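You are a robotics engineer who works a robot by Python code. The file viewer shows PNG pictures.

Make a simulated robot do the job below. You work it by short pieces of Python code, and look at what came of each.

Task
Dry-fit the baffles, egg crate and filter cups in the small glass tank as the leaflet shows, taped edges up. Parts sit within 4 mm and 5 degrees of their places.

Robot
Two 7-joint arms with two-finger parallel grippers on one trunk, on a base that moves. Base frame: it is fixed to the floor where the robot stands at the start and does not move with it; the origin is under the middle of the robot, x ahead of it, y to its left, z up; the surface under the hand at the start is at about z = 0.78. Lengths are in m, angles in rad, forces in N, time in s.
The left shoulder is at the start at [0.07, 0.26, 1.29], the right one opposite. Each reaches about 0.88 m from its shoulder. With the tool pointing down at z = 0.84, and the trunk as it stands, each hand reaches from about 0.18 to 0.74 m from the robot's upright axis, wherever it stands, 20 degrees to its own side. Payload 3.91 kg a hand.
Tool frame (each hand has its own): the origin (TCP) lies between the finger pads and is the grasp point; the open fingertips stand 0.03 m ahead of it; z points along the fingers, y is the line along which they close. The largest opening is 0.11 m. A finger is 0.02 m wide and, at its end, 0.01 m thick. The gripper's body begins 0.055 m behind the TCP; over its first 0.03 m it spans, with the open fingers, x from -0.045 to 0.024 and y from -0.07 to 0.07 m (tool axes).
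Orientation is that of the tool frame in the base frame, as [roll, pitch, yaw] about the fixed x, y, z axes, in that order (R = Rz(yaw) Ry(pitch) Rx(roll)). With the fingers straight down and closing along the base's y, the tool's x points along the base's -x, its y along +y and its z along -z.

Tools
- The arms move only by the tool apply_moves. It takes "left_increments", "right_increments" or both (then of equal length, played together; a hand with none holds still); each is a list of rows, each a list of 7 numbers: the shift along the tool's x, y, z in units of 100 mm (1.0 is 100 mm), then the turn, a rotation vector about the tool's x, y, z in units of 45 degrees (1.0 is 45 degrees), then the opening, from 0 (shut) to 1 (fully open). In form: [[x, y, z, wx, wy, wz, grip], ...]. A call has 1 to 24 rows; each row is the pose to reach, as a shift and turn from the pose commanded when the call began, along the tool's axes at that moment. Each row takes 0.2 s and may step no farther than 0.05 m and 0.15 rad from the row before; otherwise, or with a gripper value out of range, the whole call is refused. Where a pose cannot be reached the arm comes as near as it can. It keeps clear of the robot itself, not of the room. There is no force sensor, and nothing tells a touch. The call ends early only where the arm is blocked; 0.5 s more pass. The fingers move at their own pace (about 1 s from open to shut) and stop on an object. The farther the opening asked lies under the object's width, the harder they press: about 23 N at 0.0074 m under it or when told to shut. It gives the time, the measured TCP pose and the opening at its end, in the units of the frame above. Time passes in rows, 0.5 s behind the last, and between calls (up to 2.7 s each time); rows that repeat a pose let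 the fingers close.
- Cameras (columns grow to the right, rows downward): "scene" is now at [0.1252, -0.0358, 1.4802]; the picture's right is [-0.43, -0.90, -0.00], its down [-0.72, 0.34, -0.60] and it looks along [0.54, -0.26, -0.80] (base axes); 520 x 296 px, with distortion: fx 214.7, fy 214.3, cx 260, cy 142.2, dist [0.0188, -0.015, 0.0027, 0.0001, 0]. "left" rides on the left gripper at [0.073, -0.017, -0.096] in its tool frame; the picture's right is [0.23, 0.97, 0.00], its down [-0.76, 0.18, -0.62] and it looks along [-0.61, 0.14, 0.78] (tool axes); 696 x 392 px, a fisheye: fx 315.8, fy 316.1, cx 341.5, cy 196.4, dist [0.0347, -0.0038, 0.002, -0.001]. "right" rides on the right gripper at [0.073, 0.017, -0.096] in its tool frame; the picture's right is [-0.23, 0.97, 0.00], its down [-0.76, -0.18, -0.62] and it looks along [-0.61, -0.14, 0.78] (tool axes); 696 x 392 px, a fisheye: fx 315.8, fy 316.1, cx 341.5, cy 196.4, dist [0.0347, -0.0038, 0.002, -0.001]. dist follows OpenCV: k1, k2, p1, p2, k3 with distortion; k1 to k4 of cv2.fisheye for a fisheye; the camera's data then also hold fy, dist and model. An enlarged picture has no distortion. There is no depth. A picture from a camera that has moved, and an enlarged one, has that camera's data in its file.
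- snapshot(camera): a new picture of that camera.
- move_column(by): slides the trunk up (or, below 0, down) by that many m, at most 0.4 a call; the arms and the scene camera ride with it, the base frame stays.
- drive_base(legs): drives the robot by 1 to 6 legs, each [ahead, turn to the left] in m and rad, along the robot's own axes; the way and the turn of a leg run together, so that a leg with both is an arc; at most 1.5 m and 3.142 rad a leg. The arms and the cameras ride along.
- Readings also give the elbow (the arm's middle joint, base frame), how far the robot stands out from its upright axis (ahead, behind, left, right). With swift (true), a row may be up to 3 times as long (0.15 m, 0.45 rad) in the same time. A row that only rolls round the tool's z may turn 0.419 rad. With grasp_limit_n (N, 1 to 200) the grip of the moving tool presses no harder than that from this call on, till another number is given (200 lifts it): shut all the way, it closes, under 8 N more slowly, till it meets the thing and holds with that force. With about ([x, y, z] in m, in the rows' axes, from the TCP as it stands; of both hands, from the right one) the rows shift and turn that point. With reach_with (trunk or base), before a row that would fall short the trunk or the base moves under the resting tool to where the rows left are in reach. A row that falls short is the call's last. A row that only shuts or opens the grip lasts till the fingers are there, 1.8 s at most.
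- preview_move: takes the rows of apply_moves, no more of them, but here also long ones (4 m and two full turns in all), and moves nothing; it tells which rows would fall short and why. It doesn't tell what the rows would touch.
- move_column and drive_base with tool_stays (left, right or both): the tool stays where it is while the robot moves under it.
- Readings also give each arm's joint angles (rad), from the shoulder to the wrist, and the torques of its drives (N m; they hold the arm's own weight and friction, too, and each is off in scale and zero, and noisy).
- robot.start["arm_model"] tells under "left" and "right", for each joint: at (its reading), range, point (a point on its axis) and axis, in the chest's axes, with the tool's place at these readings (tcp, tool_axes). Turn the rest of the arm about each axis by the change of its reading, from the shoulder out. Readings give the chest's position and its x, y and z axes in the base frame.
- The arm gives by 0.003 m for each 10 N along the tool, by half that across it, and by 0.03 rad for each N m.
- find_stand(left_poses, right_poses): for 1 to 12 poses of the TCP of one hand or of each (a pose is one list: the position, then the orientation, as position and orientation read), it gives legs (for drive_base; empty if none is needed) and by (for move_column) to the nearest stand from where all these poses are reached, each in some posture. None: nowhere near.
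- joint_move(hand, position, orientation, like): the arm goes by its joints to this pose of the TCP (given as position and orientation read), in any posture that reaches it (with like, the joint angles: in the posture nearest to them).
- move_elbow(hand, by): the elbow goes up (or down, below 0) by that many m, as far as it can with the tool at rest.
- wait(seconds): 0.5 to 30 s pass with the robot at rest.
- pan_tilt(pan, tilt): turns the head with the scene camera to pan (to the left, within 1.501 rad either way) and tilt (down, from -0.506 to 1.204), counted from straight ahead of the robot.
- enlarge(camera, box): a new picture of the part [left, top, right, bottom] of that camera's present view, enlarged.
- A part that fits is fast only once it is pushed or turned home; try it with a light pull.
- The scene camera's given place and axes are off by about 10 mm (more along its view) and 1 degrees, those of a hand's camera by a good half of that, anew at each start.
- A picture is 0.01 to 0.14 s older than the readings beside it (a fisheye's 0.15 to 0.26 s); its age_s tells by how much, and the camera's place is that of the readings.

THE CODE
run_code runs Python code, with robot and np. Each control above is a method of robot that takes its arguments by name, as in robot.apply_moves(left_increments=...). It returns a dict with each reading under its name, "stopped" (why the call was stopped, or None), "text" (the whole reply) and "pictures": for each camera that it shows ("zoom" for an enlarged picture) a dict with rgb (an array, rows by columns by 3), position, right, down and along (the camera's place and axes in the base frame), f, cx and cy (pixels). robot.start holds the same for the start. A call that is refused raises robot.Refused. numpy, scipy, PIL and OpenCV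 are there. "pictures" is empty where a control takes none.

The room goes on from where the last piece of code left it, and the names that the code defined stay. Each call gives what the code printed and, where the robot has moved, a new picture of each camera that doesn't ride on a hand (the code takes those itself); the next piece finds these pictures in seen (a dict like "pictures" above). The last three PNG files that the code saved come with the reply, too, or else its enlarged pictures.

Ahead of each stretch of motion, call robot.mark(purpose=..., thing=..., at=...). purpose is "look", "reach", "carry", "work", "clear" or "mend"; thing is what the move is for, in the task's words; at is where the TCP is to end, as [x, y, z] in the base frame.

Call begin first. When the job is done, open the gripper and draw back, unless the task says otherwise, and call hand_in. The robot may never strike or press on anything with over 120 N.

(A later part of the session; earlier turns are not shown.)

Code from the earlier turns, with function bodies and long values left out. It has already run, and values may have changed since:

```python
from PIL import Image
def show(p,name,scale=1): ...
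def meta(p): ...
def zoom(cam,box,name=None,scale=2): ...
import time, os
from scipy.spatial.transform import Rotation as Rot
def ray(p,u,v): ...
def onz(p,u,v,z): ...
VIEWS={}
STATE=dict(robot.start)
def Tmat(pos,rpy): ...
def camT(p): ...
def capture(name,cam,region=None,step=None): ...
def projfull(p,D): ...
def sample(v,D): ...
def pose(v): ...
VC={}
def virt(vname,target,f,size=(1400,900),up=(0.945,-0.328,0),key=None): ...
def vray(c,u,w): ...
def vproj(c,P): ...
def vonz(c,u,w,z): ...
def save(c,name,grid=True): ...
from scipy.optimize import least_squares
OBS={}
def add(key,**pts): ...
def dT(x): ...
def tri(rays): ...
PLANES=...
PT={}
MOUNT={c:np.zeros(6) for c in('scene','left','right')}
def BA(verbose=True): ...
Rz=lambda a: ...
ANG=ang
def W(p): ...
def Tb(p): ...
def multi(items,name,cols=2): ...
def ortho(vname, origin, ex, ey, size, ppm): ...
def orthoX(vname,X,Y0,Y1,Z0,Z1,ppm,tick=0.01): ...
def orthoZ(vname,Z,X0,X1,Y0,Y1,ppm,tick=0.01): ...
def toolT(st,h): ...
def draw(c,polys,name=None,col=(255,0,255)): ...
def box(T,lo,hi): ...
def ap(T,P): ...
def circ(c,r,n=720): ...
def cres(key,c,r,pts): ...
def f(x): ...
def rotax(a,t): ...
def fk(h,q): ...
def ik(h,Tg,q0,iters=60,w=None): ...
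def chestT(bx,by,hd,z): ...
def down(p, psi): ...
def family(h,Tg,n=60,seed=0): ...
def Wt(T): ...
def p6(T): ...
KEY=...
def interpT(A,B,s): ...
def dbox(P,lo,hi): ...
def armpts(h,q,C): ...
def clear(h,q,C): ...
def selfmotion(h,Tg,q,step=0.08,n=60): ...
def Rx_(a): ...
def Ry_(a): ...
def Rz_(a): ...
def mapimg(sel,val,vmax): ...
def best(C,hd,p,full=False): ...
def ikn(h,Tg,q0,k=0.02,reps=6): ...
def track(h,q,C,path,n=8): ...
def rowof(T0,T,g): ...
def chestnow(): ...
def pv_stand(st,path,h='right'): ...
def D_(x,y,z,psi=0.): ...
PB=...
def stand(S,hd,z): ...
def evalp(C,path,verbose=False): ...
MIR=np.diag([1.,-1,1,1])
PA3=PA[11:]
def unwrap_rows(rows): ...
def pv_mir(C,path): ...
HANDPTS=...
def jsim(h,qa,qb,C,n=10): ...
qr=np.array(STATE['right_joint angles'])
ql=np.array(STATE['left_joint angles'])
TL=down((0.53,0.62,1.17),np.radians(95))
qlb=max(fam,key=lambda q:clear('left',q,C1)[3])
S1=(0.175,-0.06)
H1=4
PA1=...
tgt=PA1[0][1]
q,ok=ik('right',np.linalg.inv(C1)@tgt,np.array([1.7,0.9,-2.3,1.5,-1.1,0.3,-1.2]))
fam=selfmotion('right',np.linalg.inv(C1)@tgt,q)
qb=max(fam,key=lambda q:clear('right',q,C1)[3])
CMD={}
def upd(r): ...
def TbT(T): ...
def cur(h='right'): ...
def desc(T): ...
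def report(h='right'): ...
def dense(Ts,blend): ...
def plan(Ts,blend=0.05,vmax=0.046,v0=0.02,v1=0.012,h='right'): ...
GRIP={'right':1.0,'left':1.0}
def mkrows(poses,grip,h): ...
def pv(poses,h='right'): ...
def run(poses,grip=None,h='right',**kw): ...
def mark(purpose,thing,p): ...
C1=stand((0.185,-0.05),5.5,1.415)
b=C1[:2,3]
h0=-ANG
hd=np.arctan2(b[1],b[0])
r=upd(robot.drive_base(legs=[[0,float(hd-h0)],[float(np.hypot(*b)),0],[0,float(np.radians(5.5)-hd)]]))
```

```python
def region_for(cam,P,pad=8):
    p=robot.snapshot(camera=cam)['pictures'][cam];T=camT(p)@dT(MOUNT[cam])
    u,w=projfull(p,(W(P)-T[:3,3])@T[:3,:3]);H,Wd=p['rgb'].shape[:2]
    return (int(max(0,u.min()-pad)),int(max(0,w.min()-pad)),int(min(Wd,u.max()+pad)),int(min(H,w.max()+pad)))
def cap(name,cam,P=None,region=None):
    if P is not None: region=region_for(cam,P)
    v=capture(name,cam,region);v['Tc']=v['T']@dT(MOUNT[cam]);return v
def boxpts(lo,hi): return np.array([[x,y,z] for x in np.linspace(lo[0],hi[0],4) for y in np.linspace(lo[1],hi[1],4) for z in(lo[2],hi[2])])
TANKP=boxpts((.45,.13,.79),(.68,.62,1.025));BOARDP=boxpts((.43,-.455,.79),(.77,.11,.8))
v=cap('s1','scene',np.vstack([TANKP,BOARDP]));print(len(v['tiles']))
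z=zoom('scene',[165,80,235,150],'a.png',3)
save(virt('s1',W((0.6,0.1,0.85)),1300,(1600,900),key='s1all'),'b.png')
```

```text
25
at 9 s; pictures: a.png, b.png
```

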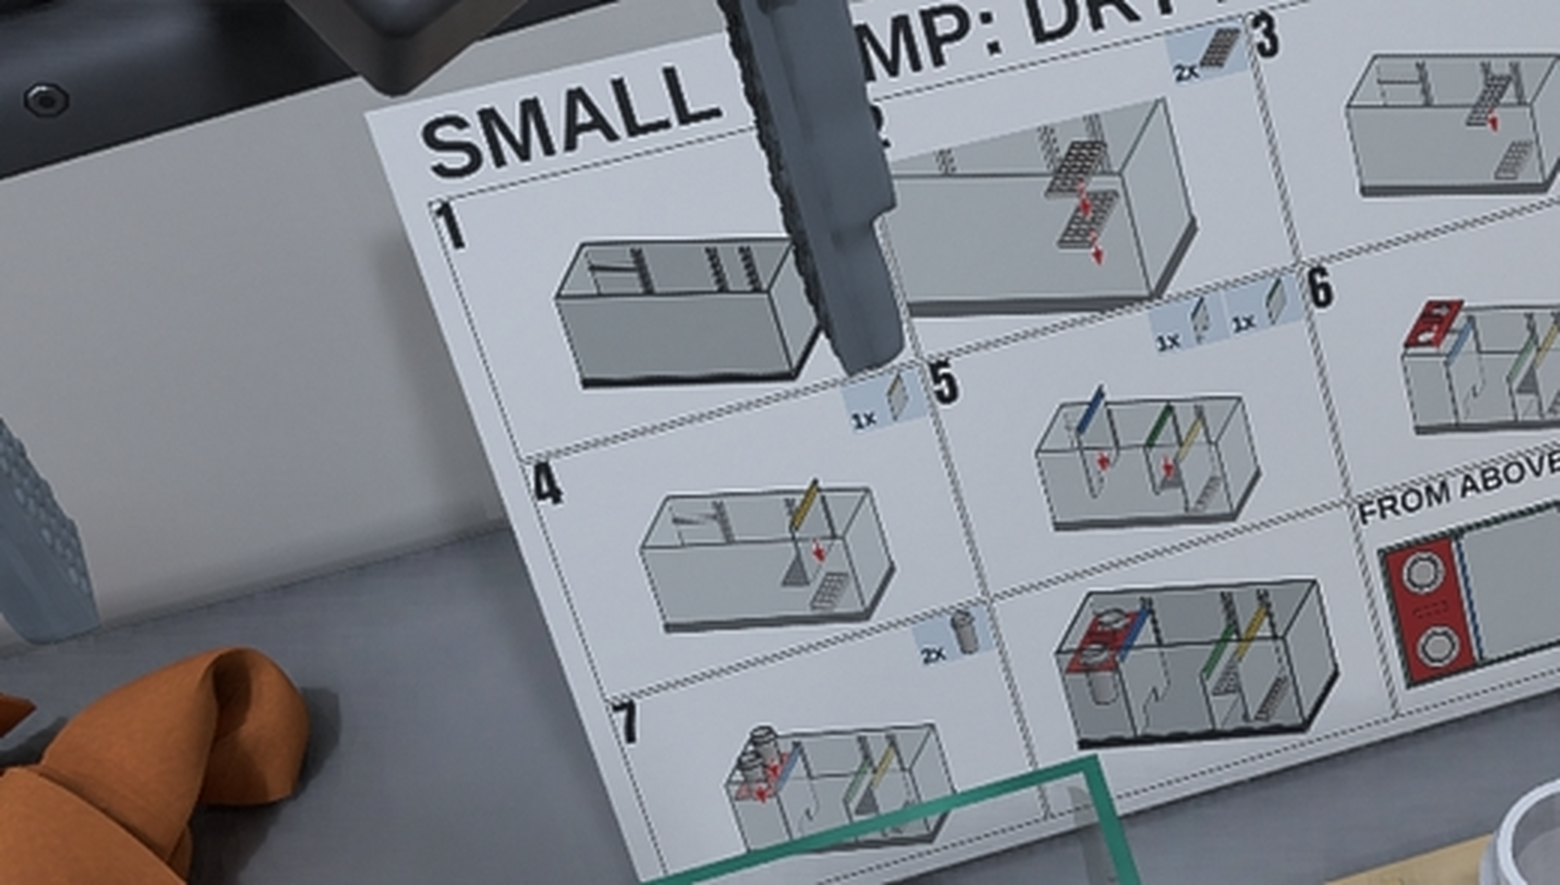

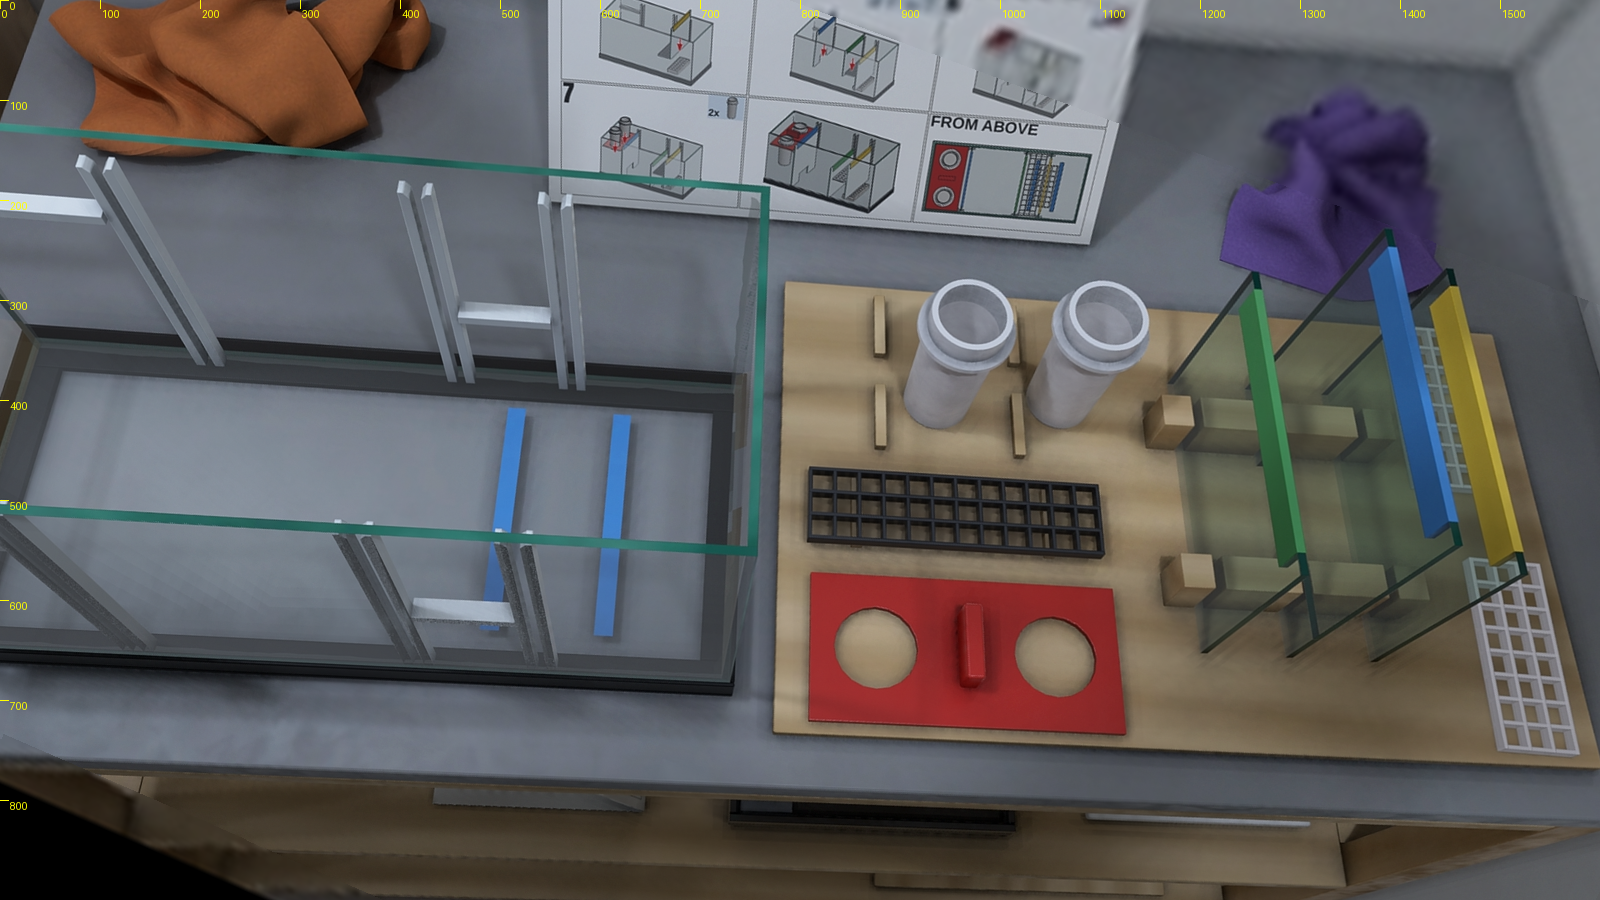

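```python
v=cap('r1','right',region=(60,0,696,290));print(len(v['tiles']))
v=cap('l1','left',region=(0,0,620,290));print(len(v['tiles']))
show(VIEWS['r1']['full'],'a.png',1.5);show(VIEWS['l1']['full'],'b.png',1.5)
```

```text
21
21
at 9 s; pictures: a.png, b.png
```

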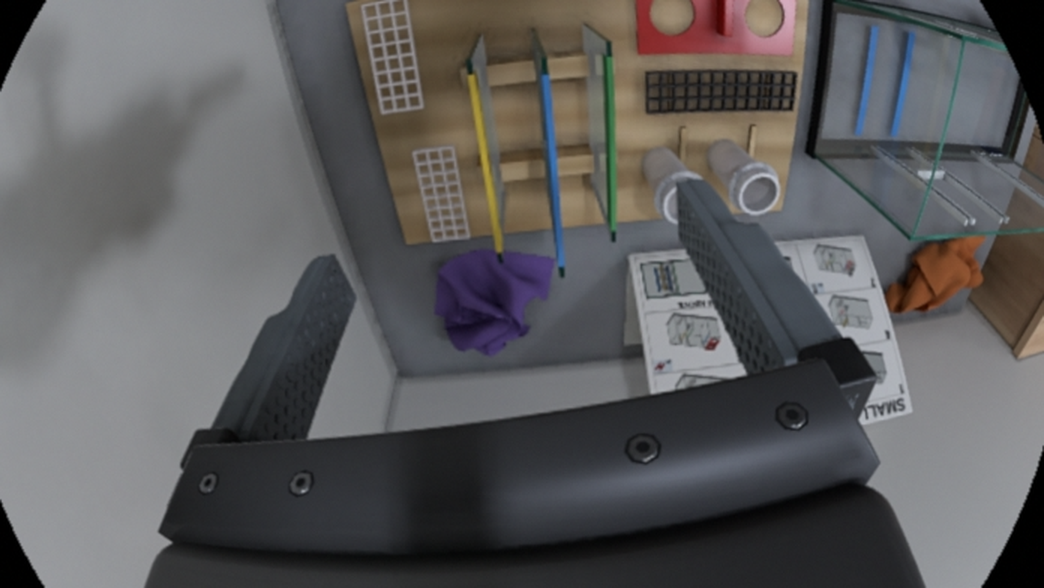

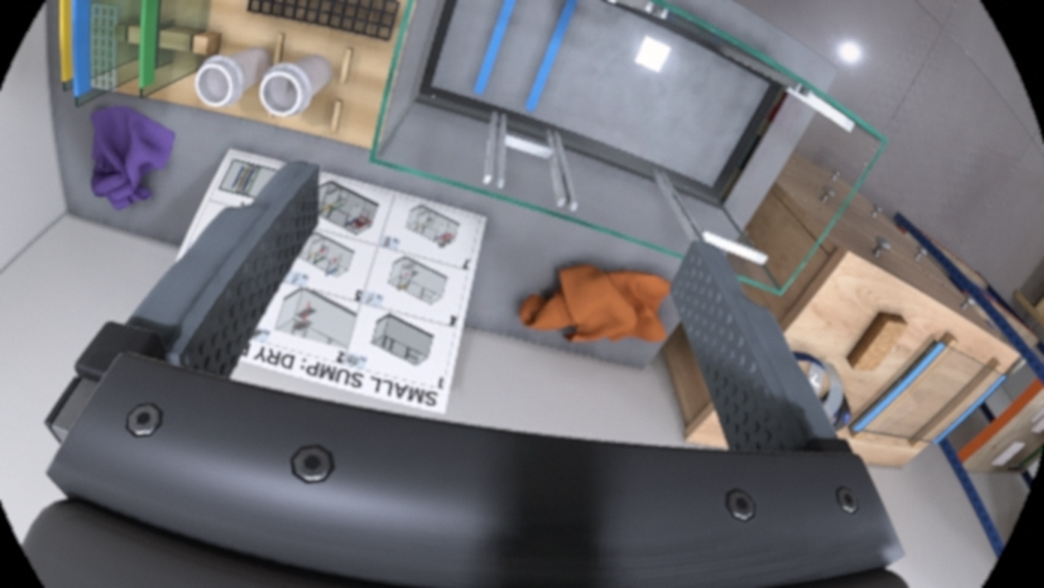

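```python
from scipy.ndimage import gaussian_filter1d
CH=dict(teal=lambda I:np.minimum(I[...,1]-I[...,0],(I[...,1]-I[...,2])*3+45),blue=lambda I:I[...,2]-I[...,0],red=lambda I:I[...,0]-I[...,1]*1.6+0.6*I[...,2],tan=lambda I:I[...,0]-I[...,2],
        white=lambda I:I[...,2]*1.5-I[...,0]*.5,dark=lambda I:-I.mean(-1),lum=lambda I:I.mean(-1),yellow=lambda I:(I[...,0]+I[...,1])/2-I[...,2],green=lambda I:I[...,1]-(I[...,0]+I[...,2])/2)
def detect(vname,A,B,nrm,ch,kind='edge',width=0.005,search=0.004,thr=12,trim=0.003,chunk=0.003,dbg=False,tol=None):
    # A,B in the base frame; nrm = direction across the line (for an edge: pointing to the coloured inside)
    v=VIEWS[vname];T=pose(v);A=np.array(A);B=np.array(B);L=np.linalg.norm(B-A);e=(B-A)/L
    n=np.array(nrm,float);n-=e*(n@e);n/=np.linalg.norm(n)
    half=search+(width/2 if kind=='band' else 0)+0.001;st=0.0001
    w=np.arange(-half,half+st/2,st);nc=max(2,int((L-2*trim)/chunk));s=np.linspace(trim,L-trim,nc*6)
    P=A+s[:,None,None]*e+w[None,:,None]*n
    D=(P-T[:3,3])@T[:3,:3];I=sample(v,D).astype(float)
    sc=s.reshape(nc,6).mean(1);C=CH[ch](I).reshape(nc,6,-1).mean(1)
    valid=(I.max(-1).reshape(nc,6,-1).min((1,2))>0)
    Dc=D.reshape(nc,6,-1,3)[:,3,len(w)//2];zz=np.maximum(Dc[:,2],1e-3);cov=np.zeros(nc,bool)
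    for t in v['tiles']:
        u=Dc[:,0]/zz*t['f']+t['cx'];x=Dc[:,1]/zz*t['f']+t['cy'];H,Wd=t['rgb'].shape[:2];cov|=(u>4)&(u<Wd-4)&(x>4)&(x<H-4)
    valid&=cov
    mid=(A+B)/2-T[:3,3];dist=np.linalg.norm(mid);pn=np.cross(e,mid);pn/=np.linalg.norm(pn);fore=max(abs(pn@n),0.15)
    px=dist/(1330 if v['cam']=='scene' else 1900)/fore
    sg=max(1.2*px/st,1.5);G=gaussian_filter1d(C,sg,axis=1,order=1,mode='nearest')*sg*2.5
    def peak(g,i):
        if i<=0 or i>=len(g)-1: return w[i]
        d=g[i-1]-2*g[i]+g[i+1];return w[i]+(0.5*(g[i-1]-g[i+1])/d*st if d<0 else 0)
    pts=[]
    for k in range(nc):
        if not valid[k]: continue
        g=G[k]
        if kind=='edge':
            i=np.argmax(g)
            if g[i]>thr and 3<i<len(w)-4: pts.append((sc[k],peak(g,i),0))
        else:
            k_=int(round(width/st));tl=max(4,int(0.2*k_))
            from scipy.ndimage import maximum_filter1d
            up=maximum_filter1d(g,2*tl+1);dn=maximum_filter1d(-g,2*tl+1)
            scv=np.minimum(up[:-k_],dn[k_:])+0.1*(g[:-k_]-g[k_:]);i=np.argmax(scv)
            a0=max(0,i-tl);i1=a0+np.argmax(g[a0:i+tl+1]);a1=i+k_-tl;i2=a1+np.argmax(-g[a1:i+k_+tl+1])
            if min(g[i1],-g[i2])>thr: p1,p2=peak(g,i1),peak(-g,i2);pts.append((sc[k],(p1+p2)/2,p2-p1))
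    pts=np.array(pts)
    if len(pts)<min(6,nc): return None
    rng=np.random.default_rng(0);tol=tol or max(0.7*px,0.00015);bst=None
    for it in range(150):
        i,j=rng.choice(len(pts),2,replace=False);sl=(pts[j,1]-pts[i,1])/(pts[j,0]-pts[i,0])
        if abs(sl)>(0.06 if L>0.03 else 0.15): continue
        inl=np.abs(pts[:,1]-pts[i,1]-sl*(pts[:,0]-pts[i,0]))<tol
        if bst is None or inl.sum()>bst.sum(): bst=inl
    if bst is None or bst.sum()<min(max(6,0.45*len(pts)),nc): return None
    q=pts[bst];co=np.polyfit(q[:,0],q[:,1],1);s0,s1=np.percentile(q[:,0],[8,92])
    out=[A+x*e+np.polyval(co,x)*n for x in(s0,s1)]
    rays=[(p-T[:3,3])@T[:3,:3] for p in out];rays=[r/np.linalg.norm(r) for r in rays]
    return dict(rays=rays,P=out,off=np.polyval(co,[s0,s1]),s=(s0,s1),n=len(q),nc=nc,width=np.median(q[:,2]),img=I if dbg else None)
for n,p in dict(cFR=(.4594,.1404,1.0211),cFL=(.4594,.616,1.0211),cBR=(.6744,.1404,1.0211),cBL=(.6744,.616,1.0211),tLfr=(.4863,.2865,.7916)).items(): PT[n]=W(p)
PLANES[3]+=['cFR','cFL','cBR','cBL'];PLANES[4].append('tLfr')
POLY=dict(rim=(['cFR','cFL','cBL','cBR'],'teal','band'),tR=(['tRfr','tRfl','tRbl','tRbr'],'blue','flat'),tL=(['tLfr','tLfl','tLbl','tLbr'],'blue','flat'),
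  red=(['rFR','rFL','rBL','rBR'],'red','sil'),board=(['bFR','bFL','bBL','bBR'],'tan','sil'),w1=(['w1FR','w1FL','w1BL','w1BR'],'white','sil'),w2=(['w2FR','w2FL','w2BL','w2BR'],'white','sil'),blk=(['kFR','kFL','kBL','kBR'],'dark','sil'))
LOBS={}
def autolines(vname,polys,search=0.004,verbose=True):
    T=pose(VIEWS[vname]);txt=[]
    for pn in polys:
        ns,ch,kind=POLY[pn];c=np.mean([PT[n] for n in ns],0)
        for i in range(4):
            a,b=ns[i],ns[(i+1)%4];A,B=PT[a],PT[b];e=(B-A)/np.linalg.norm(B-A);n=c-A;n-=e*(n@e);n/=np.linalg.norm(n)
            LOBS.pop((vname,a,b),None)
            if kind=='sil' and (T[:3,3]-A)@n<0.005: continue
            short=np.linalg.norm(B-A)<0.02
            r=detect(vname,A,B,n,ch,'band' if kind=='band' else 'edge',search=search,trim=0.002 if short else 0.005,chunk=0.002 if short else 0.003,thr=14)
            if r is None: continue
            LOBS[(vname,a,b)]=r;txt.append('%s-%s %d/%d %s%s'%(a,b,r['n'],r['nc'],(r['off']*1000).round(1),' w%.1f'%(r['width']*1000) if kind=='band' else ''))
    if verbose: print(vname,'; '.join(txt))
ALLP=list(POLY)
for vn in['s0','l0','r0','s1','l1','r1']: autolines(vn,ALLP,0.002 if vn[1]=='0' else 0.005)
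```

```text
s0 cFR-cFL 155/155 [-0.1 -0.7] w4.9; cFL-cBL 66/68 [-2.  -2.3] w4.8; cBL-cBR 139/155 [-0.6 -0.9] w4.9; cBR-cFR 63/68 [ 0.1 -0.4] w4.9; tRfr-tRfl 3/3 [0.1 0.1]; tRfl-tRbl 48/50 [-0.5 -0.4]; tRbl-tRbr 3/3 [-0.2 -0.4]; tRbr-tRfr 48/50 [0.1 0.2]; tLfr-tLfl 3/3 [0.3 0.2]; tLfl-tLbl 35/50 [-0.8 -0.8]; tLbl-tLbr 3/3 [-0.3 -0.4]; tLbr-tLfr 37/50 [0.3 0. ]; rFL-rBL 29/29 [-0.4 -0.4]; rBL-rBR 65/65 [-0.3 -0.4]; rBR-rFR 29/29 [ 0. -0.]; bFL-bBL 109/109 [-0.5 -0.4]; bBL-bBR 96/183 [-0.5 -0.6]; bBR-bFR 109/109 [ 0.3 -0. ]; w1BL-w1BR 14/14 [-0.3 -0.2]; w1BR-w1FR 41/41 [0.4 0.2]; w2BL-w2BR 6/14 [-0.3 -0.4]; w2BR-w2FR 42/42 [0.5 0.4]; kFL-kBL 14/14 [-0.3 -0.3]; kBL-kBR 64/64 [-0.4 -0.7]; kBR-kFR 13/13 [0.2 0.1]
l0 cFR-cFL 112/155 [-0.4 -0.9] w4.9; cFL-cBL 14/68 [-1.5 -1.4] w4.7; cBL-cBR 86/155 [-0.6 -0.7] w4.7; cBR-cFR 68/68 [ 0.1 -0.1] w4.9; tRfr-tRfl 3/3 [0.2 0.3]; tRfl-tRbl 47/50 [-0.5 -0.2]; tRbl-tRbr 3/3 [-0.1 -0.3]; tRbr-tRfr 47/50 [-0.   0.3]; tLfl-tLbl 44/50 [-0.6 -0.5]; tLbl-tLbr 3/3 [-0.3 -0.4]; tLbr-tLfr 46/50 [ 0.  -0.2]; rBL-rBR 65/65 [-0.5 -0.5]; rBR-rFR 29/29 [0.1 0.1]; bFL-bBL 109/109 [-0.8 -0.4]; bBL-bBR 72/183 [-1.2 -1.3]; bBR-bFR 49/109 [-0.2  0.1]; w1BL-w1BR 14/14 [-0.1  0.1]; w1BR-w1FR 40/41 [-0.1 -0. ]; w2BL-w2BR 12/14 [-0.8 -0.8]; w2BR-w2FR 42/42 [-0.6 -0.4]; kBL-kBR 64/64 [-0.6 -0.7]; kBR-kFR 13/13 [-0.  -0.1]
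r0 cBL-cBR 113/155 [ 0.1 -0.5] w5.0; cBR-cFR 64/68 [ 0.3 -0.1] w4.8; tRfr-tRfl 3/3 [-0.1 -0. ]; tRfl-tRbl 50/50 [-0.4 -0.3]; tRbl-tRbr 3/3 [0.3 0.1]; tRbr-tRfr 50/50 [0.1 0. ]; tLfr-tLfl 3/3 [-0. -0.]; tLfl-tLbl 50/50 [-0.6 -0.5]; tLbl-tLbr 3/3 [0.2 0. ]; tLbr-tLfr 50/50 [-0.1  0.1]; rFL-rBL 29/29 [-0.4 -0.3]; rBL-rBR 59/65 [-0.3 -0.5]; bFR-bFL 139/183 [-0.6 -0.3]; bFL-bBL 70/109 [0.2 0.6]; bBL-bBR 79/183 [-0.6 -0.6]; bBR-bFR 98/109 [-0.2 -0.3]; w1BL-w1BR 14/14 [-0.1  0.1]; w1BR-w1FR 33/41 [0.5 0.3]; w2FL-w2BL 41/41 [ 0.2 -0.1]; w2BL-w2BR 14/14 [-0.1 -0.1]; w2BR-w2FR 42/42 [0.2 0.3]; kFL-kBL 12/14 [1.6 1.2]; kBL-kBR 60/64 [-0.2 -0.5]
s1 cFR-cFL 155/155 [-0.1 -1.1] w4.9; cFL-cBL 68/68 [-0.3 -0.9] w4.9; cBL-cBR 155/155 [ 0.1 -0.7] w4.8; cBR-cFR 68/68 [-0.8 -1.2] w4.9; tRfr-tRfl 3/3 [0.1 0.2]; tRfl-tRbl 49/50 [0.2 0.1]; tRbl-tRbr 3/3 [-0.1 -0.3]; tRbr-tRfr 49/50 [-0.4 -0.4]; tLfr-tLfl 3/3 [0.2 0.2]; tLfl-tLbl 44/50 [ 0.  -0.1]; tLbl-tLbr 3/3 [ 0.  -0.2]; tLbr-tLfr 35/50 [-0.4 -0.9]; rBL-rBR 65/65 [-0.7 -0.9]; rBR-rFR 29/29 [-0.5 -0.5]; bBL-bBR 105/183 [-1.4 -1.6]; bBR-bFR 109/109 [ 0.4 -0.1]; w1BL-w1BR 7/14 [-0.9 -0.8]; w1BR-w1FR 41/41 [ 0.2 -0.1]; w2BL-w2BR 6/14 [-1. -1.]; kBL-kBR 64/64 [-0.7 -1.1]; kBR-kFR 13/13 [-0.3 -0.4]
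l1 cFR-cFL 104/155 [ 0.1 -0.4] w5.0; cFL-cBL 68/68 [1.3 0.7] w4.8; cBL-cBR 129/155 [ 0.6 -0.5] w4.8; cBR-cFR 52/68 [ 0.1 -0.2] w4.8; tRfl-tRbl 46/50 [0.1 0.2]; tRbl-tRbr 3/3 [-0.4 -0.6]; tRbr-tRfr 44/50 [-0.6 -0.4]; tLfr-tLfl 3/3 [0.9 0.9]; tLfl-tLbl 50/50 [0.2 0.2]; tLbl-tLbr 3/3 [-0.5 -0.6]; tLbr-tLfr 50/50 [-0.7 -1.1]; rFR-rFL 50/65 [0.6 0.8]; rBL-rBR 54/65 [-1.  -1.4]; rBR-rFR 29/29 [-0.2 -0.1]; bFR-bFL 160/183 [0.4 0.5]; bBL-bBR 148/183 [-1.6 -2.3]; bBR-bFR 48/109 [-3.1 -3.8]; w1FR-w1FL 14/14 [0.8 1.9]; w1BL-w1BR 8/14 [-1.3 -1.4]; w1BR-w1FR 27/41 [-0.2 -0.4]; w2BL-w2BR 12/14 [-1.7 -1.7]; w2BR-w2FR 12/42 [0.6 0.4]; kBL-kBR 46/64 [-1.1 -1.3]; kBR-kFR 13/13 [ 0.  -0.1]
r1 cFR-cFL 38/155 [0.6 0.5] w4.8; cBL-cBR 113/155 [-0.8 -1.1] w4.9; cBR-cFR 68/68 [-2.2 -2.5] w4.6; tRfr-tRfl 3/3 [0.9 1. ]; tRfl-tRbl 50/50 [1.5 2. ]; tRbl-tRbr 3/3 [-0.6 -0.7]; tRbr-tRfr 50/50 [-2.2 -1.9]; tLfr-tLfl 3/3 [1. 1.]; tLfl-tLbl 50/50 [1.5 1.7]; tLbl-tLbr 3/3 [-0.8 -0.8]; tLbr-tLfr 50/50 [-2.2 -2.1]; rFL-rBL 29/29 [1.3 1.5]; rBL-rBR 65/65 [-1.2 -1. ]; bFL-bBL 109/109 [1.8 2.7]; bBL-bBR 105/183 [-1.3 -0.9]; bBR-bFR 109/109 [-1.8 -1.8]; w1BL-w1BR 14/14 [-0.6 -0.4]; w1BR-w1FR 41/41 [-1.3 -1.4]; w2BL-w2BR 14/14 [-0.3 -0.2]; w2BR-w2FR 42/42 [-1.7 -1.4]; kFL-kBL 14/14 [1.6 1.4]; kBL-kBR 60/64 [-0.9 -1. ]
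at 9 s; pictures: none, as the robot has not moved
```

```python
from scipy.sparse import lil_matrix
TOBS=[]   # (view, ray, tool-frame point, hand) : finger features
SIGV=np.array([.0006]*3+[.0015]*3)
def BA(verbose=True,fixed_pts=False):
    vs=sorted({k[0] for k in OBS}|{k[0] for k in LOBS});ns=sorted({k[1] for k in OBS}|{n for k in LOBS for n in k[1:]})
    for n in ns:
        if n not in PT:
            PT[n]=tri([(pose(VIEWS[k[0]])[:3,3],pose(VIEWS[k[0]])[:3,:3]@o[0]) for k,o in OBS.items() if k[1]==n])
    cams=['scene','left','right'];P0=np.array([PT[n] for n in ns])
    x0=np.concatenate([MOUNT[c] for c in cams]+[VIEWS[v].get('dv',np.zeros(6)) for v in vs]+[P0.ravel()])
    keys=list(OBS);vi=np.array([vs.index(k[0]) for k in keys]);ni=np.array([ns.index(k[1]) for k in keys])
    D=np.array([OBS[k][0] for k in keys]);F=np.array([min(OBS[k][1],1800) for k in keys])
    E1=np.cross(D,[0,1,0.01]);E1/=np.linalg.norm(E1,axis=1)[:,None];E2=np.cross(D,E1)
    lk=[k for k in LOBS for j in(0,1)];lv=np.array([vs.index(k[0]) for k in lk]);la=np.array([ns.index(k[1]) for k in lk]);lb=np.array([ns.index(k[2]) for k in lk])
    LD=np.array([r for k in LOBS for r in LOBS[k]['rays']]);LW=np.array([(1800/0.5 if k[1][0]=='c' else 1800/0.7 if k[1][0]=='t' else 1800/1.0)*(1 if LOBS[k]['n']>8 else 0.6) for k in lk])
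    T0=np.array([VIEWS[v]['T'] for v in vs]);ci=np.array([cams.index(VIEWS[v]['cam']) for v in vs]);pls=[np.array([ns.index(n) for n in pl if n in ns]) for pl in PLANES]
    rects=[[ns.index(n) for n in POLY[p][0]] for p in POLY if all(n in ns for n in POLY[p][0])]
    def dTs(X):
        T=np.tile(np.eye(4),(len(X),1,1));T[:,:3,:3]=Rot.from_rotvec(X[:,3:]).as_matrix();T[:,:3,3]=X[:,:3];return T
    def un(x):
        M=x[:18].reshape(3,6);dv=x[18:18+6*len(vs)].reshape(-1,6);P=x[18+6*len(vs):].reshape(-1,3)
        return M,dv,P,T0@dTs(dv)@dTs(M)[ci]
    def res(x):
        M,dv,P,Ts=un(x)
        d=np.einsum('nij,ni->nj',Ts[vi,:3,:3],P[ni]-Ts[vi,:3,3]);d/=np.linalg.norm(d,axis=1)[:,None]
        r=[(d*E1).sum(1)*F/2,(d*E2).sum(1)*F/2]
        o=Ts[lv,:3,3];nn=np.cross(P[la]-o,P[lb]-o);nn/=np.linalg.norm(nn,axis=1)[:,None]
        r.append((np.einsum('nij,nj->ni',Ts[lv,:3,:3],LD)*nn).sum(1)*LW)
        r.append(M[0]/np.array([.006,.006,.009,.012,.012,.012]));r.append((M[1:]/np.array([.003,.003,.005,.006,.006,.006])).ravel())
        r.append((dv/SIGV).ravel())
        for pl in pls:
            if len(pl): z=P[pl,2];r.append((z-z.mean())/0.0002)
        for q in rects:
            a,b,c,e=P[q];r.append((a+c-b-e)[:2]/0.0002);r.append([(np.linalg.norm(a-c)-np.linalg.norm(b-e))/0.0002])
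        for g in EXTRA: r.append(g(M,dv,Ts,vs))
        r.append((P-P0).ravel()/0.05)
        return np.concatenate(r)
    s=least_squares(res,x0,loss='soft_l1',f_scale=1.5,x_scale=0.001,max_nfev=40)
    M,dv,P,Ts=un(s.x)
    for i,c in enumerate(cams): MOUNT[c]=M[i].copy()
    for i,v in enumerate(vs): VIEWS[v]['Tc']=Ts[i];VIEWS[v]['dv']=dv[i].copy()
    for i,n in enumerate(ns): PT[n]=P[i].copy()
    r=res(s.x);e=np.abs(r[2*len(keys):2*len(keys)+len(lk)])/LW*1800
    if verbose:
        print('line rms px',np.sqrt((e**2).mean()).round(2),[(lk[i],float(e[i].round(1))) for i in np.argsort(-e)[:6]])
        cov=np.linalg.pinv(s.jac.T@s.jac);sd=np.sqrt(np.diag(cov))
        for i,c in enumerate(cams): print(c,(MOUNT[c][:3]*1000).round(1),np.degrees(MOUNT[c][3:]).round(2),'sd',(sd[6*i:6*i+3]*1000).round(1),np.degrees(sd[6*i+3:6*i+6]).round(2))
        for i,v in enumerate(vs): print('  dv',v,(dv[i,:3]*1000).round(1),(dv[i,3:]*1000).round(1))
EXTRA=[]
t0=time.time();BA();print(time.time()-t0)
for vn in['s0','l0','r0','s1','l1','r1']: autolines(vn,ALLP,0.002,False)
BA()
def pts(*ns):
    for n in ns: print(n,Tb(PT[n]).round(4))
for p in POLY: pts(*POLY[p][0])
```

```text
line rms px 0.43 [(('l1', 'bBR', 'bFR'), 4.2), (('l1', 'bBR', 'bFR'), 2.9), (('r0', 'kFL', 'kBL'), 1.8), (('r0', 'kFL', 'kBL'), 1.6), (('r1', 'kFL', 'kBL'), 1.6), (('l1', 'w2BR', 'w2FR'), 1.4)]
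scene [  6.1 -10.5   2.4] [-0.7   0.61  0.9 ] sd [2.4 2.1 3.6] [0.08 0.14 0.17]
left [ 0.2 -0.7  5.4] [-0.03 -0.03  0.04] sd [2.  2.1 3.1] [0.08 0.14 0.16]
right [ 0.2 -1.4 -6. ] [ 0.25  0.32 -0.03] sd [1.8 2.  3. ] [0.08 0.14 0.16]
  dv l0 [ 0.4 -0.   0.6] [ 0.2 -0.3 -0.8]
  dv l1 [-0.4 -0.  -0.5] [-0.2  0.2  0.8]
  dv r0 [-0.4  0.1 -0. ] [ 0.2 -0.1  0.2]
  dv r1 [ 0.4 -0.2 -0. ] [-0.   0.4 -0.3]
  dv s0 [ 0.2 -0.1 -0. ] [-0.1 -0.1  0. ]
  dv s1 [-0.2  0.   0. ] [-0.   0.2  0.2]
4.239890813827515
line rms px 0.38 [(('l1', 'bBR', 'bFR'), 2.9), (('l1', 'bBR', 'bFR'), 2.7), (('r0', 'kFL', 'kBL'), 1.8), (('r0', 'kFL', 'kBL'), 1.6), (('r1', 'kFL', 'kBL'), 1.5), (('l1', 'w2BR', 'w2FR'), 1.4)]
scene [  6.3 -10.8   2.2] [-0.7   0.61  0.9 ] sd [2.4 2.1 3.6] [0.08 0.13 0.17]
left [ 0.  -0.6  5. ] [-0.03 -0.03  0.03] sd [2.  2.1 3.1] [0.08 0.14 0.16]
right [ 0.1 -1.2 -6.3] [ 0.25  0.32 -0.03] sd [1.8 2.  3. ] [0.08 0.14 0.16]
  dv l0 [ 0.4 -0.   0.6] [ 0.2 -0.3 -0.8]
  dv l1 [-0.4 -0.  -0.5] [-0.3  0.2  0.8]
  dv r0 [-0.4  0.1 -0. ] [ 0.3 -0.1  0.2]
  dv r1 [ 0.4 -0.2 -0. ] [-0.   0.4 -0.3]
  dv s0 [ 0.2 -0.1 -0. ] [-0.1 -0.1  0. ]
  dv s1 [-0.1  0.   0.1] [-0.   0.2  0.2]
cFR [0.4587 0.1377 1.0233]
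cFL [0.4586 0.6125 1.0234]
cBL [0.6735 0.6125 1.0234]
cBR [0.6735 0.1377 1.0234]
tRfr [0.4861 0.2111 0.7947]
tRfl [0.4861 0.2232 0.7947]
tRbl [0.6461 0.2233 0.7948]
tRbr [0.6461 0.2112 0.7948]
tLfr [0.4861 0.2831 0.7948]
tLfl [0.4861 0.2952 0.7948]
tLbl [0.6461 0.2952 0.7948]
tLbr [0.6461 0.2832 0.7948]
rFR [ 0.4371 -0.1228  0.7972]
rFL [0.4369 0.0837 0.7972]
rBL [0.5364 0.0838 0.7972]
rBR [ 0.5365 -0.1227  0.7972]
bFR [ 0.4295 -0.4534  0.7921]
bFL [0.4294 0.1057 0.792 ]
bBL [0.7686 0.1057 0.792 ]
bBR [ 0.7687 -0.4534  0.7921]
w1FR [ 0.4358 -0.4323  0.8011]
w1FL [ 0.4378 -0.3799  0.801 ]
w1BL [ 0.5737 -0.3851  0.801 ]
w1BR [ 0.5717 -0.4375  0.8011]
w2FR [ 0.6281 -0.4099  0.801 ]
w2FL [ 0.6288 -0.3573  0.801 ]
w2BL [ 0.7648 -0.359   0.801 ]
w2BR [ 0.7642 -0.4115  0.801 ]
kFR [ 0.5575 -0.1159  0.8081]
kFL [0.5573 0.0875 0.808 ]
kBL [0.6091 0.0875 0.8081]
kBR [ 0.6092 -0.1158  0.8081]
at 9 s; pictures: none, as the robot has not moved
```

```python
MN={h:np.linalg.inv(toolT(VIEWS[h[0]+'0']['state'],h))@VIEWS[h[0]+'0']['T'] for h in('left','right')}
for h in MN: print(MN[h]);print(np.linalg.inv(toolT(VIEWS[h[0]+'1']['state'],h))@VIEWS[h[0]+'1']['T']-MN[h])
def toolv(vname):
    v=VIEWS[vname];return v['T']@dT(v.get('dv',np.zeros(6)))@np.linalg.inv(MN[v['cam']])
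for vn in('r1','l1'):
    T=toolv(vn);ims=[]
    for sg in(1,-1):
        c=virt(vn,ap(T,[0,sg*.057,0.005]),1900,(800,900),up=-T[:3,2],key=vn+'f%d'%sg)
        ims.append(draw(c,box(T,(-.01,sg*.055,-0.03),(.01,sg*.065,.03))))
    multi(ims,vn+'.png')
```

```text
[[ 0.2271 -0.7637 -0.6043  0.073 ]
 [ 0.9739  0.1776  0.1416 -0.0175]
 [-0.0008 -0.6207  0.784  -0.0972]
 [ 0.      0.      0.      1.    ]]
[[-0.0005  0.0011 -0.0015 -0.0006]
 [ 0.0001 -0.0014  0.0009  0.0012]
 [-0.0011 -0.0017 -0.0013  0.0023]
 [ 0.      0.      0.      0.    ]]
[[-0.2275 -0.7604 -0.6083  0.0723]
 [ 0.9738 -0.1783 -0.1414  0.0163]
 [-0.0009 -0.6245  0.781  -0.0969]
 [ 0.      0.      0.      1.    ]]
[[-0.0011 -0.0018  0.0026  0.0005]
 [-0.0003 -0.001  -0.0005  0.0002]
 [ 0.0005  0.0024  0.0019  0.0006]
 [ 0.      0.      0.      0.    ]]
at 9 s; pictures: r1.png, l1.png
```

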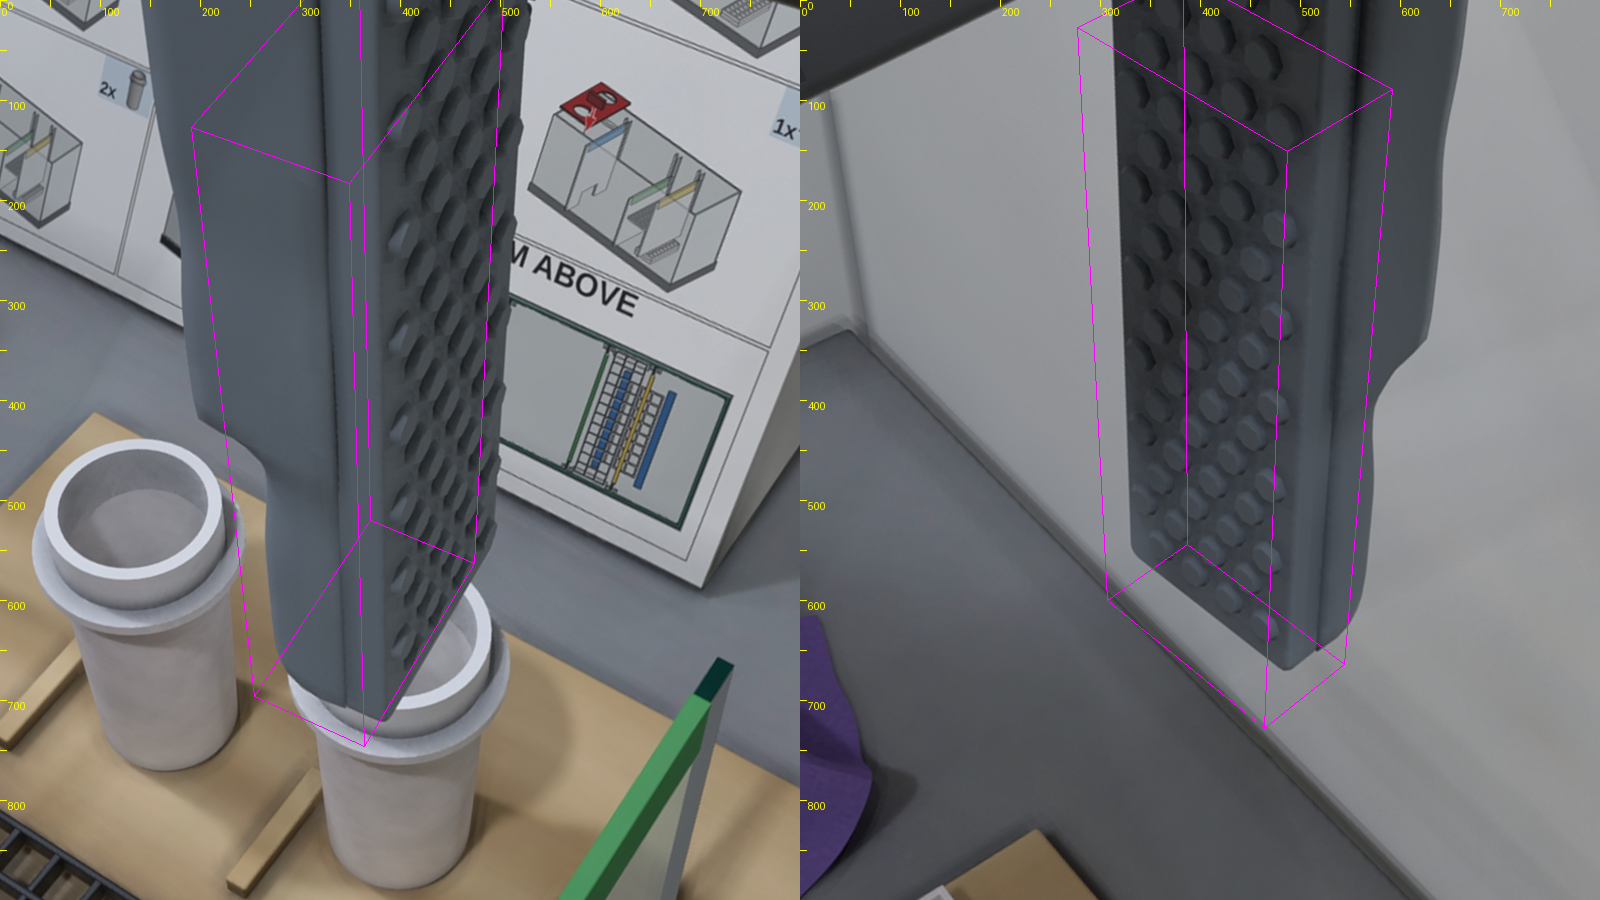

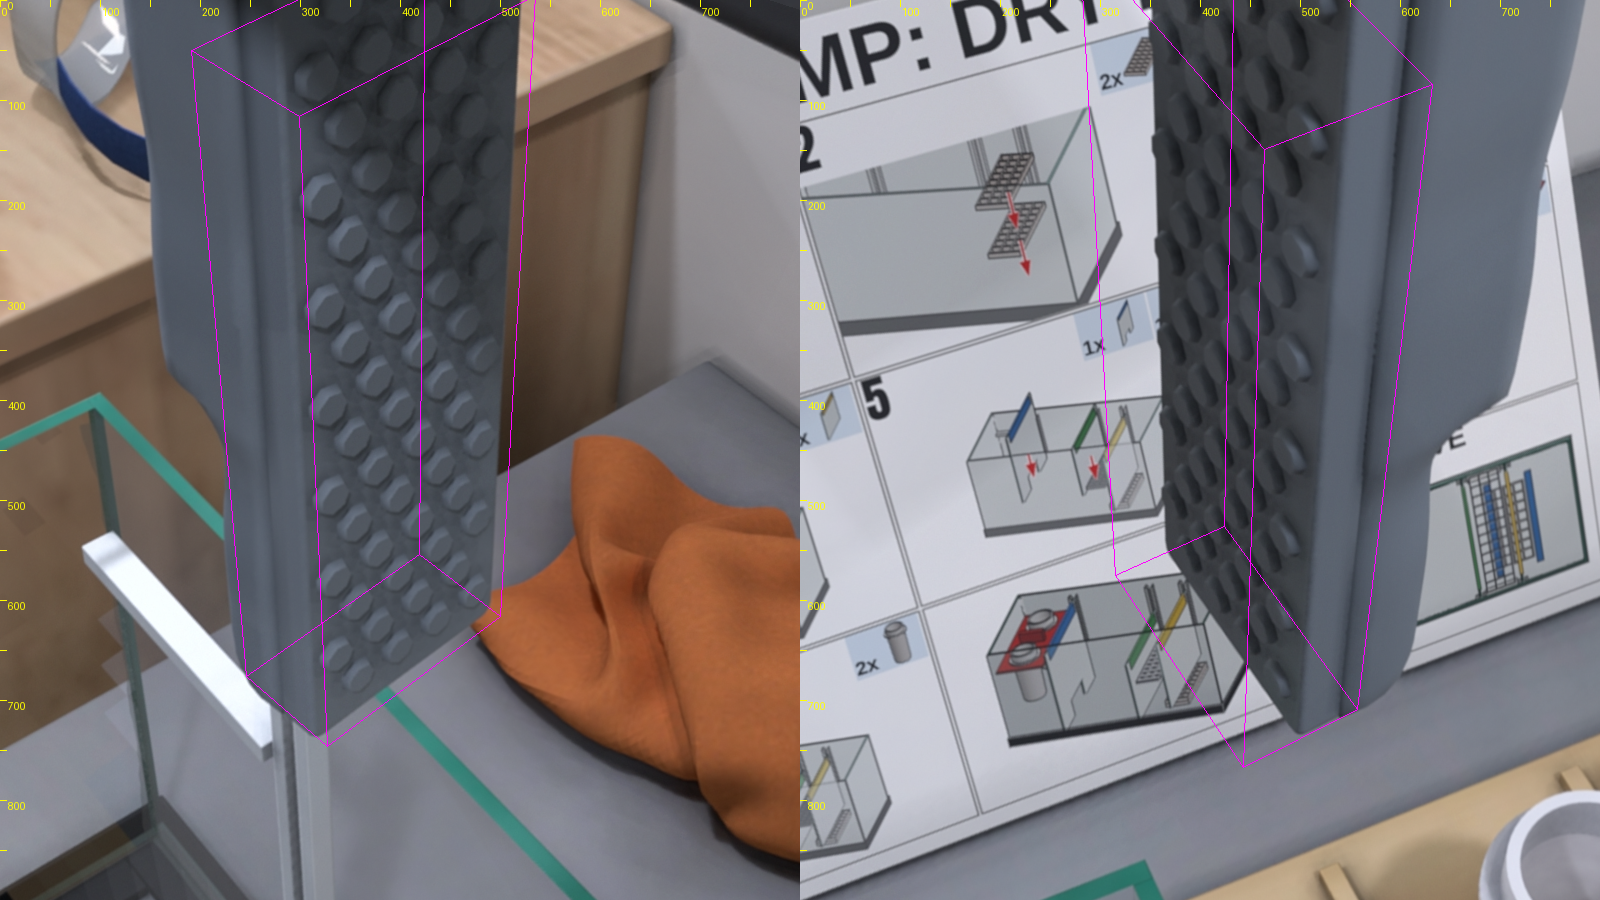

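```python
FING={'right':[('r1f1',(386,722),1,1),('r1f1',(496,542),-1,1),('r1f-1',(485,672),1,-1),('r1f-1',(332,551),-1,-1)],
      'left':[('l1f1',(316,738),1,1),('l1f1',(492,610),-1,1),('l1f-1',(502,737),1,-1),('l1f-1',(366,549),-1,-1)]}
MNS={h:[np.linalg.inv(toolT(VIEWS[h[0]+k]['state'],h))@VIEWS[h[0]+k]['T'] for k in'01'] for h in('left','right')}
def avgT(Ts):
    T=np.eye(4);T[:3,3]=np.mean([t[:3,3] for t in Ts],0);T[:3,:3]=Rot.from_matrix([t[:3,:3] for t in Ts]).mean().as_matrix();return T
def setMN():
    al=MNS['right']+[MIR@t@np.diag([-1.,1,1,1]) for t in MNS['left']]
    MN['right']=avgT(al);MN['left']=MIR@MN['right']@np.diag([-1.,1,1,1])
setMN();print(MN['right'])
for h in FING:
    Tm=MN[h]@dT(MOUNT[h])
    def f(x):
        r=[]
        for key,(u,w),sx,sy in FING[h]:
            d=Tm[:3,:3]@vray(VC[key],u,w);P=np.array([sx*x[3],sy*0.0555,0.03])-x[:3];P/=np.linalg.norm(P);r+=list(np.cross(d,P)*1900)
        return r
    s=least_squares(f,[*Tm[:3,3],0.01],x_scale=0.001);print(h,'cam from fingers',s.x,'from BA',Tm[:3,3],'diff mm',((s.x[:3]-Tm[:3,3])*1000).round(1),np.abs(s.fun).max())
```

```text
[[-0.2275 -0.7622 -0.6061  0.0726]
 [ 0.9738 -0.1778 -0.1419  0.0166]
 [ 0.0004 -0.6224  0.7827 -0.0963]
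 [ 0.      0.      0.      1.    ]]
right cam from fingers [ 0.0767  0.02   -0.0966  0.0096] from BA [ 0.0774  0.0179 -0.1005] diff mm [-0.7  2.1  3.9] 1.9038672665248502
left cam from fingers [ 0.0677 -0.0144 -0.0873  0.0097] from BA [ 0.0701 -0.016  -0.092 ] diff mm [-2.4  1.6  4.7] 2.0513845898976593
at 9 s; pictures: none, as the robot has not moved
```

```python
FR={h:[(vray(VC[key],u,w),np.array([sx*0.0097,sy*0.0555,0.03])) for key,(u,w),sx,sy in FING[h]] for h in FING}
def fing(M,dv,Ts,vs):
    r=[]
    for i,h in((1,'left'),(2,'right')):
        Tm=MN[h]@dT(M[i])
        for d,P in FR[h]:
            p=P-Tm[:3,3];r+=list(np.cross(Tm[:3,:3]@d,p/np.linalg.norm(p))*1900/6)
    return np.array(r)
EXTRA[:]=[fing];BA()
for p in('rim','tR','w1','board'): pts(*POLY[p][0])
Cc=TbT(chestnow())
TL=down((0.53,0.64,1.22),np.radians(95));TL[:3,:3]=TL[:3,:3]@Ry_(np.array(np.radians(-20)))
q,ok=ik('left',np.linalg.inv(Cc)@TL,np.array([2.1,1.0,-2.2,1.8,-1.1,0.5,0.8]));fam=selfmotion('left',np.linalg.inv(Cc)@TL,q)
qlb=max(fam,key=lambda q:clear('left',q,Cc)[3]);print(ok,qlb);jsim('left',np.array(STATE['left_joint angles']),qlb,Cc,5)
TJ=D_(0.53,-0.38,1.12)
q,ok=ik('right',np.linalg.inv(Cc)@TJ,np.array([2.1,1.3,-2.35,1.65,-1.3,0.1,-1.2]));fam=selfmotion('right',np.linalg.inv(Cc)@TJ,q)
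qb=max(fam,key=lambda q:clear('right',q,Cc)[3]);print(ok,qb);jsim('right',np.array(STATE['right_joint angles']),qb,Cc,10)
```

```text
line rms px 0.38 [(('l1', 'bBR', 'bFR'), 2.8), (('l1', 'bBR', 'bFR'), 2.6), (('r0', 'kFL', 'kBL'), 1.8), (('r0', 'kFL', 'kBL'), 1.6), (('r1', 'kFL', 'kBL'), 1.5), (('l1', 'w2BR', 'w2FR'), 1.5)]
scene [ 3.2 -8.9  6.2] [-0.71  0.7   1.02] sd [0.9 0.8 0.9] [0.08 0.09 0.09]
left [ 1.3 -1.4 10.1] [-0.03 -0.12  0.15] sd [0.3 0.3 0.5] [0.08 0.08 0.09]
right [ 2.5 -3.6 -3. ] [0.25 0.23 0.08] sd [0.4 0.3 0.6] [0.08 0.09 0.08]
  dv l0 [0.3 0.1 0.4] [ 0.2 -0.4 -0.7]
  dv l1 [-0.4 -0.1 -0.8] [-0.2  0.2  0.9]
  dv r0 [-0.5  0.2  0.1] [ 0.2 -0.2  0.3]
  dv r1 [ 0.4 -0.3  0. ] [ 0.1  0.3 -0.2]
  dv s0 [ 0.2 -0.2  0. ] [-0.1 -0.   0.1]
  dv s1 [-0.1  0.1  0. ] [-0.1  0.2  0.1]
cFR [0.4602 0.1398 1.0192]
cFL [0.4614 0.6143 1.0193]
cBL [0.6761 0.6138 1.0193]
cBR [0.6749 0.1393 1.0193]
tRfr [0.4878 0.2131 0.7908]
tRfl [0.4878 0.2252 0.7908]
tRbl [0.6477 0.2249 0.7908]
tRbr [0.6477 0.2128 0.7908]
w1FR [ 0.4358 -0.4299  0.7971]
w1FL [ 0.4379 -0.3775  0.7971]
w1BL [ 0.5738 -0.3831  0.7971]
w1BR [ 0.5716 -0.4354  0.7971]
bFR [ 0.4294 -0.451   0.7881]
bFL [0.4308 0.1079 0.7881]
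bBL [0.7699 0.107  0.7881]
bBR [ 0.7684 -0.4518  0.7881]
True [ 2.1331  1.0345 -2.197   1.8352 -1.116   0.4861  0.8075]
  0.0 [0.548 0.231 1.33 ] zdir [-0. -0. -1.] lowest 1.3 Ymin 0.158 elbow [0.39 0.43 1.68]
  0.2 [0.582 0.306 1.341] zdir [ 0.01 -0.11 -0.99] lowest 1.307 Ymin 0.233 elbow [0.41 0.52 1.67]
  0.4 [0.601 0.392 1.333] zdir [ 0.02 -0.19 -0.98] lowest 1.301 Ymin 0.322 elbow [0.4  0.6  1.64]
  0.6 [0.599 0.48  1.308] zdir [ 0.03 -0.26 -0.97] lowest 1.263 Ymin 0.411 elbow [0.38 0.68 1.61]
  0.8 [0.576 0.565 1.269] zdir [ 0.04 -0.3  -0.95] lowest 1.223 Ymin 0.412 elbow [0.34 0.75 1.56]
  1.0 [0.53 0.64 1.22] zdir [ 0.03 -0.34 -0.94] lowest 1.192 Ymin 0.412 elbow [0.29 0.8  1.51]
True [ 2.2153  1.4259 -2.4268  1.6403 -1.3485  0.072  -1.2797]
  0.0 [ 0.508 -0.271  1.264] zdir [ 0.  0. -1.] lowest 1.234 Ymin -0.373 elbow [ 0.3  -0.31  1.65]
  0.1 [ 0.484 -0.333  1.267] zdir [ 0.08  0.01 -1.  ] lowest 1.237 Ymin -0.407 elbow [ 0.24 -0.35  1.64]
  0.2 [ 0.457 -0.375  1.25 ] zdir [ 0.13  0.03 -0.99] lowest 1.219 Ymin -0.451 elbow [ 0.2  -0.37  1.6 ]
  0.3 [ 0.435 -0.397  1.217] zdir [ 0.16  0.08 -0.98] lowest 1.185 Ymin -0.472 elbow [ 0.17 -0.39  1.56]
  0.4 [ 0.425 -0.401  1.176] zdir [ 0.16  0.14 -0.98] lowest 1.144 Ymin -0.491 elbow [ 0.15 -0.41  1.51]
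  0.5 [ 0.428 -0.391  1.136] zdir [ 0.15  0.2  -0.97] lowest 1.102 Ymin -0.501 elbow [ 0.16 -0.42  1.46]
  0.6 [ 0.441 -0.375  1.105] zdir [ 0.12  0.23 -0.97] lowest 1.068 Ymin -0.494 elbow [ 0.18 -0.42  1.43]
  0.7 [ 0.462 -0.36   1.086] zdir [ 0.08  0.24 -0.97] lowest 1.046 Ymin -0.484 elbow [ 0.21 -0.42  1.41]
  0.8 [ 0.486 -0.353  1.081] zdir [ 0.04  0.2  -0.98] lowest 1.04 Ymin -0.48 elbow [ 0.25 -0.42  1.4 ]
  0.9 [ 0.51  -0.359  1.092] zdir [ 0.01  0.12 -0.99] lowest 1.055 Ymin -0.474 elbow [ 0.28 -0.41  1.41]
  1.0 [ 0.53 -0.38  1.12] zdir [-0.  0. -1.] lowest 1.09 Ymin -0.467 elbow [ 0.3  -0.41  1.44]
at 9 s; pictures: none, as the robot has not moved
```

```python
def jmove(h,T,q):
    p=p6(Wt(T));r=upd(robot.joint_move(hand=h,position=p[:3],orientation=p[3:],like=[float(x) for x in q]));CMD[h]=T.copy();report(h);return r
mark('clear','left hand away from the tank',TL[:3,3]);jmove('left',TL,qlb)
mark('reach','white egg crate',TJ[:3,3]);jmove('right',TJ,qb)
```

```text
meas xyz [0.5302 0.6413 1.2197] psi 94.98 tilt(zx,zy) 1.54 -19.42 deg width 0.1103
cmd  xyz [0.53 0.64 1.22] psi 95.00 tilt(zx,zy) 1.71 -19.52 deg
q [ 2.063  1.052 -2.089  1.824 -1.183  0.468  0.787] elbow [0.29  0.808 1.494] chest [0.0912 0.2052 1.4107] 6.16 clear [0.285 0.962 0.16  0.283] t 13.2
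tau [17.29, -7.39, 9.19, -2.15, 0.49, 0.17, 0.23]
meas xyz [ 0.5313 -0.3792  1.1201] psi 0.10 tilt(zx,zy) -0.17 -0.03 deg width 0.1101
cmd  xyz [ 0.53 -0.38  1.12] psi 0.00 tilt(zx,zy) 0.00 0.00 deg
q [ 2.082  1.438 -2.262  1.628 -1.388  0.056 -1.29 ] elbow [ 0.303 -0.406  1.428] chest [0.0898 0.206  1.4091] 6.15 clear [0.447 0.083 0.159 0.078] t 18.4
tau [8.56, -12.02, 5.35, -0.89, 0.38, -0.15, 0.29]
at 18 s; pictures: scene
```

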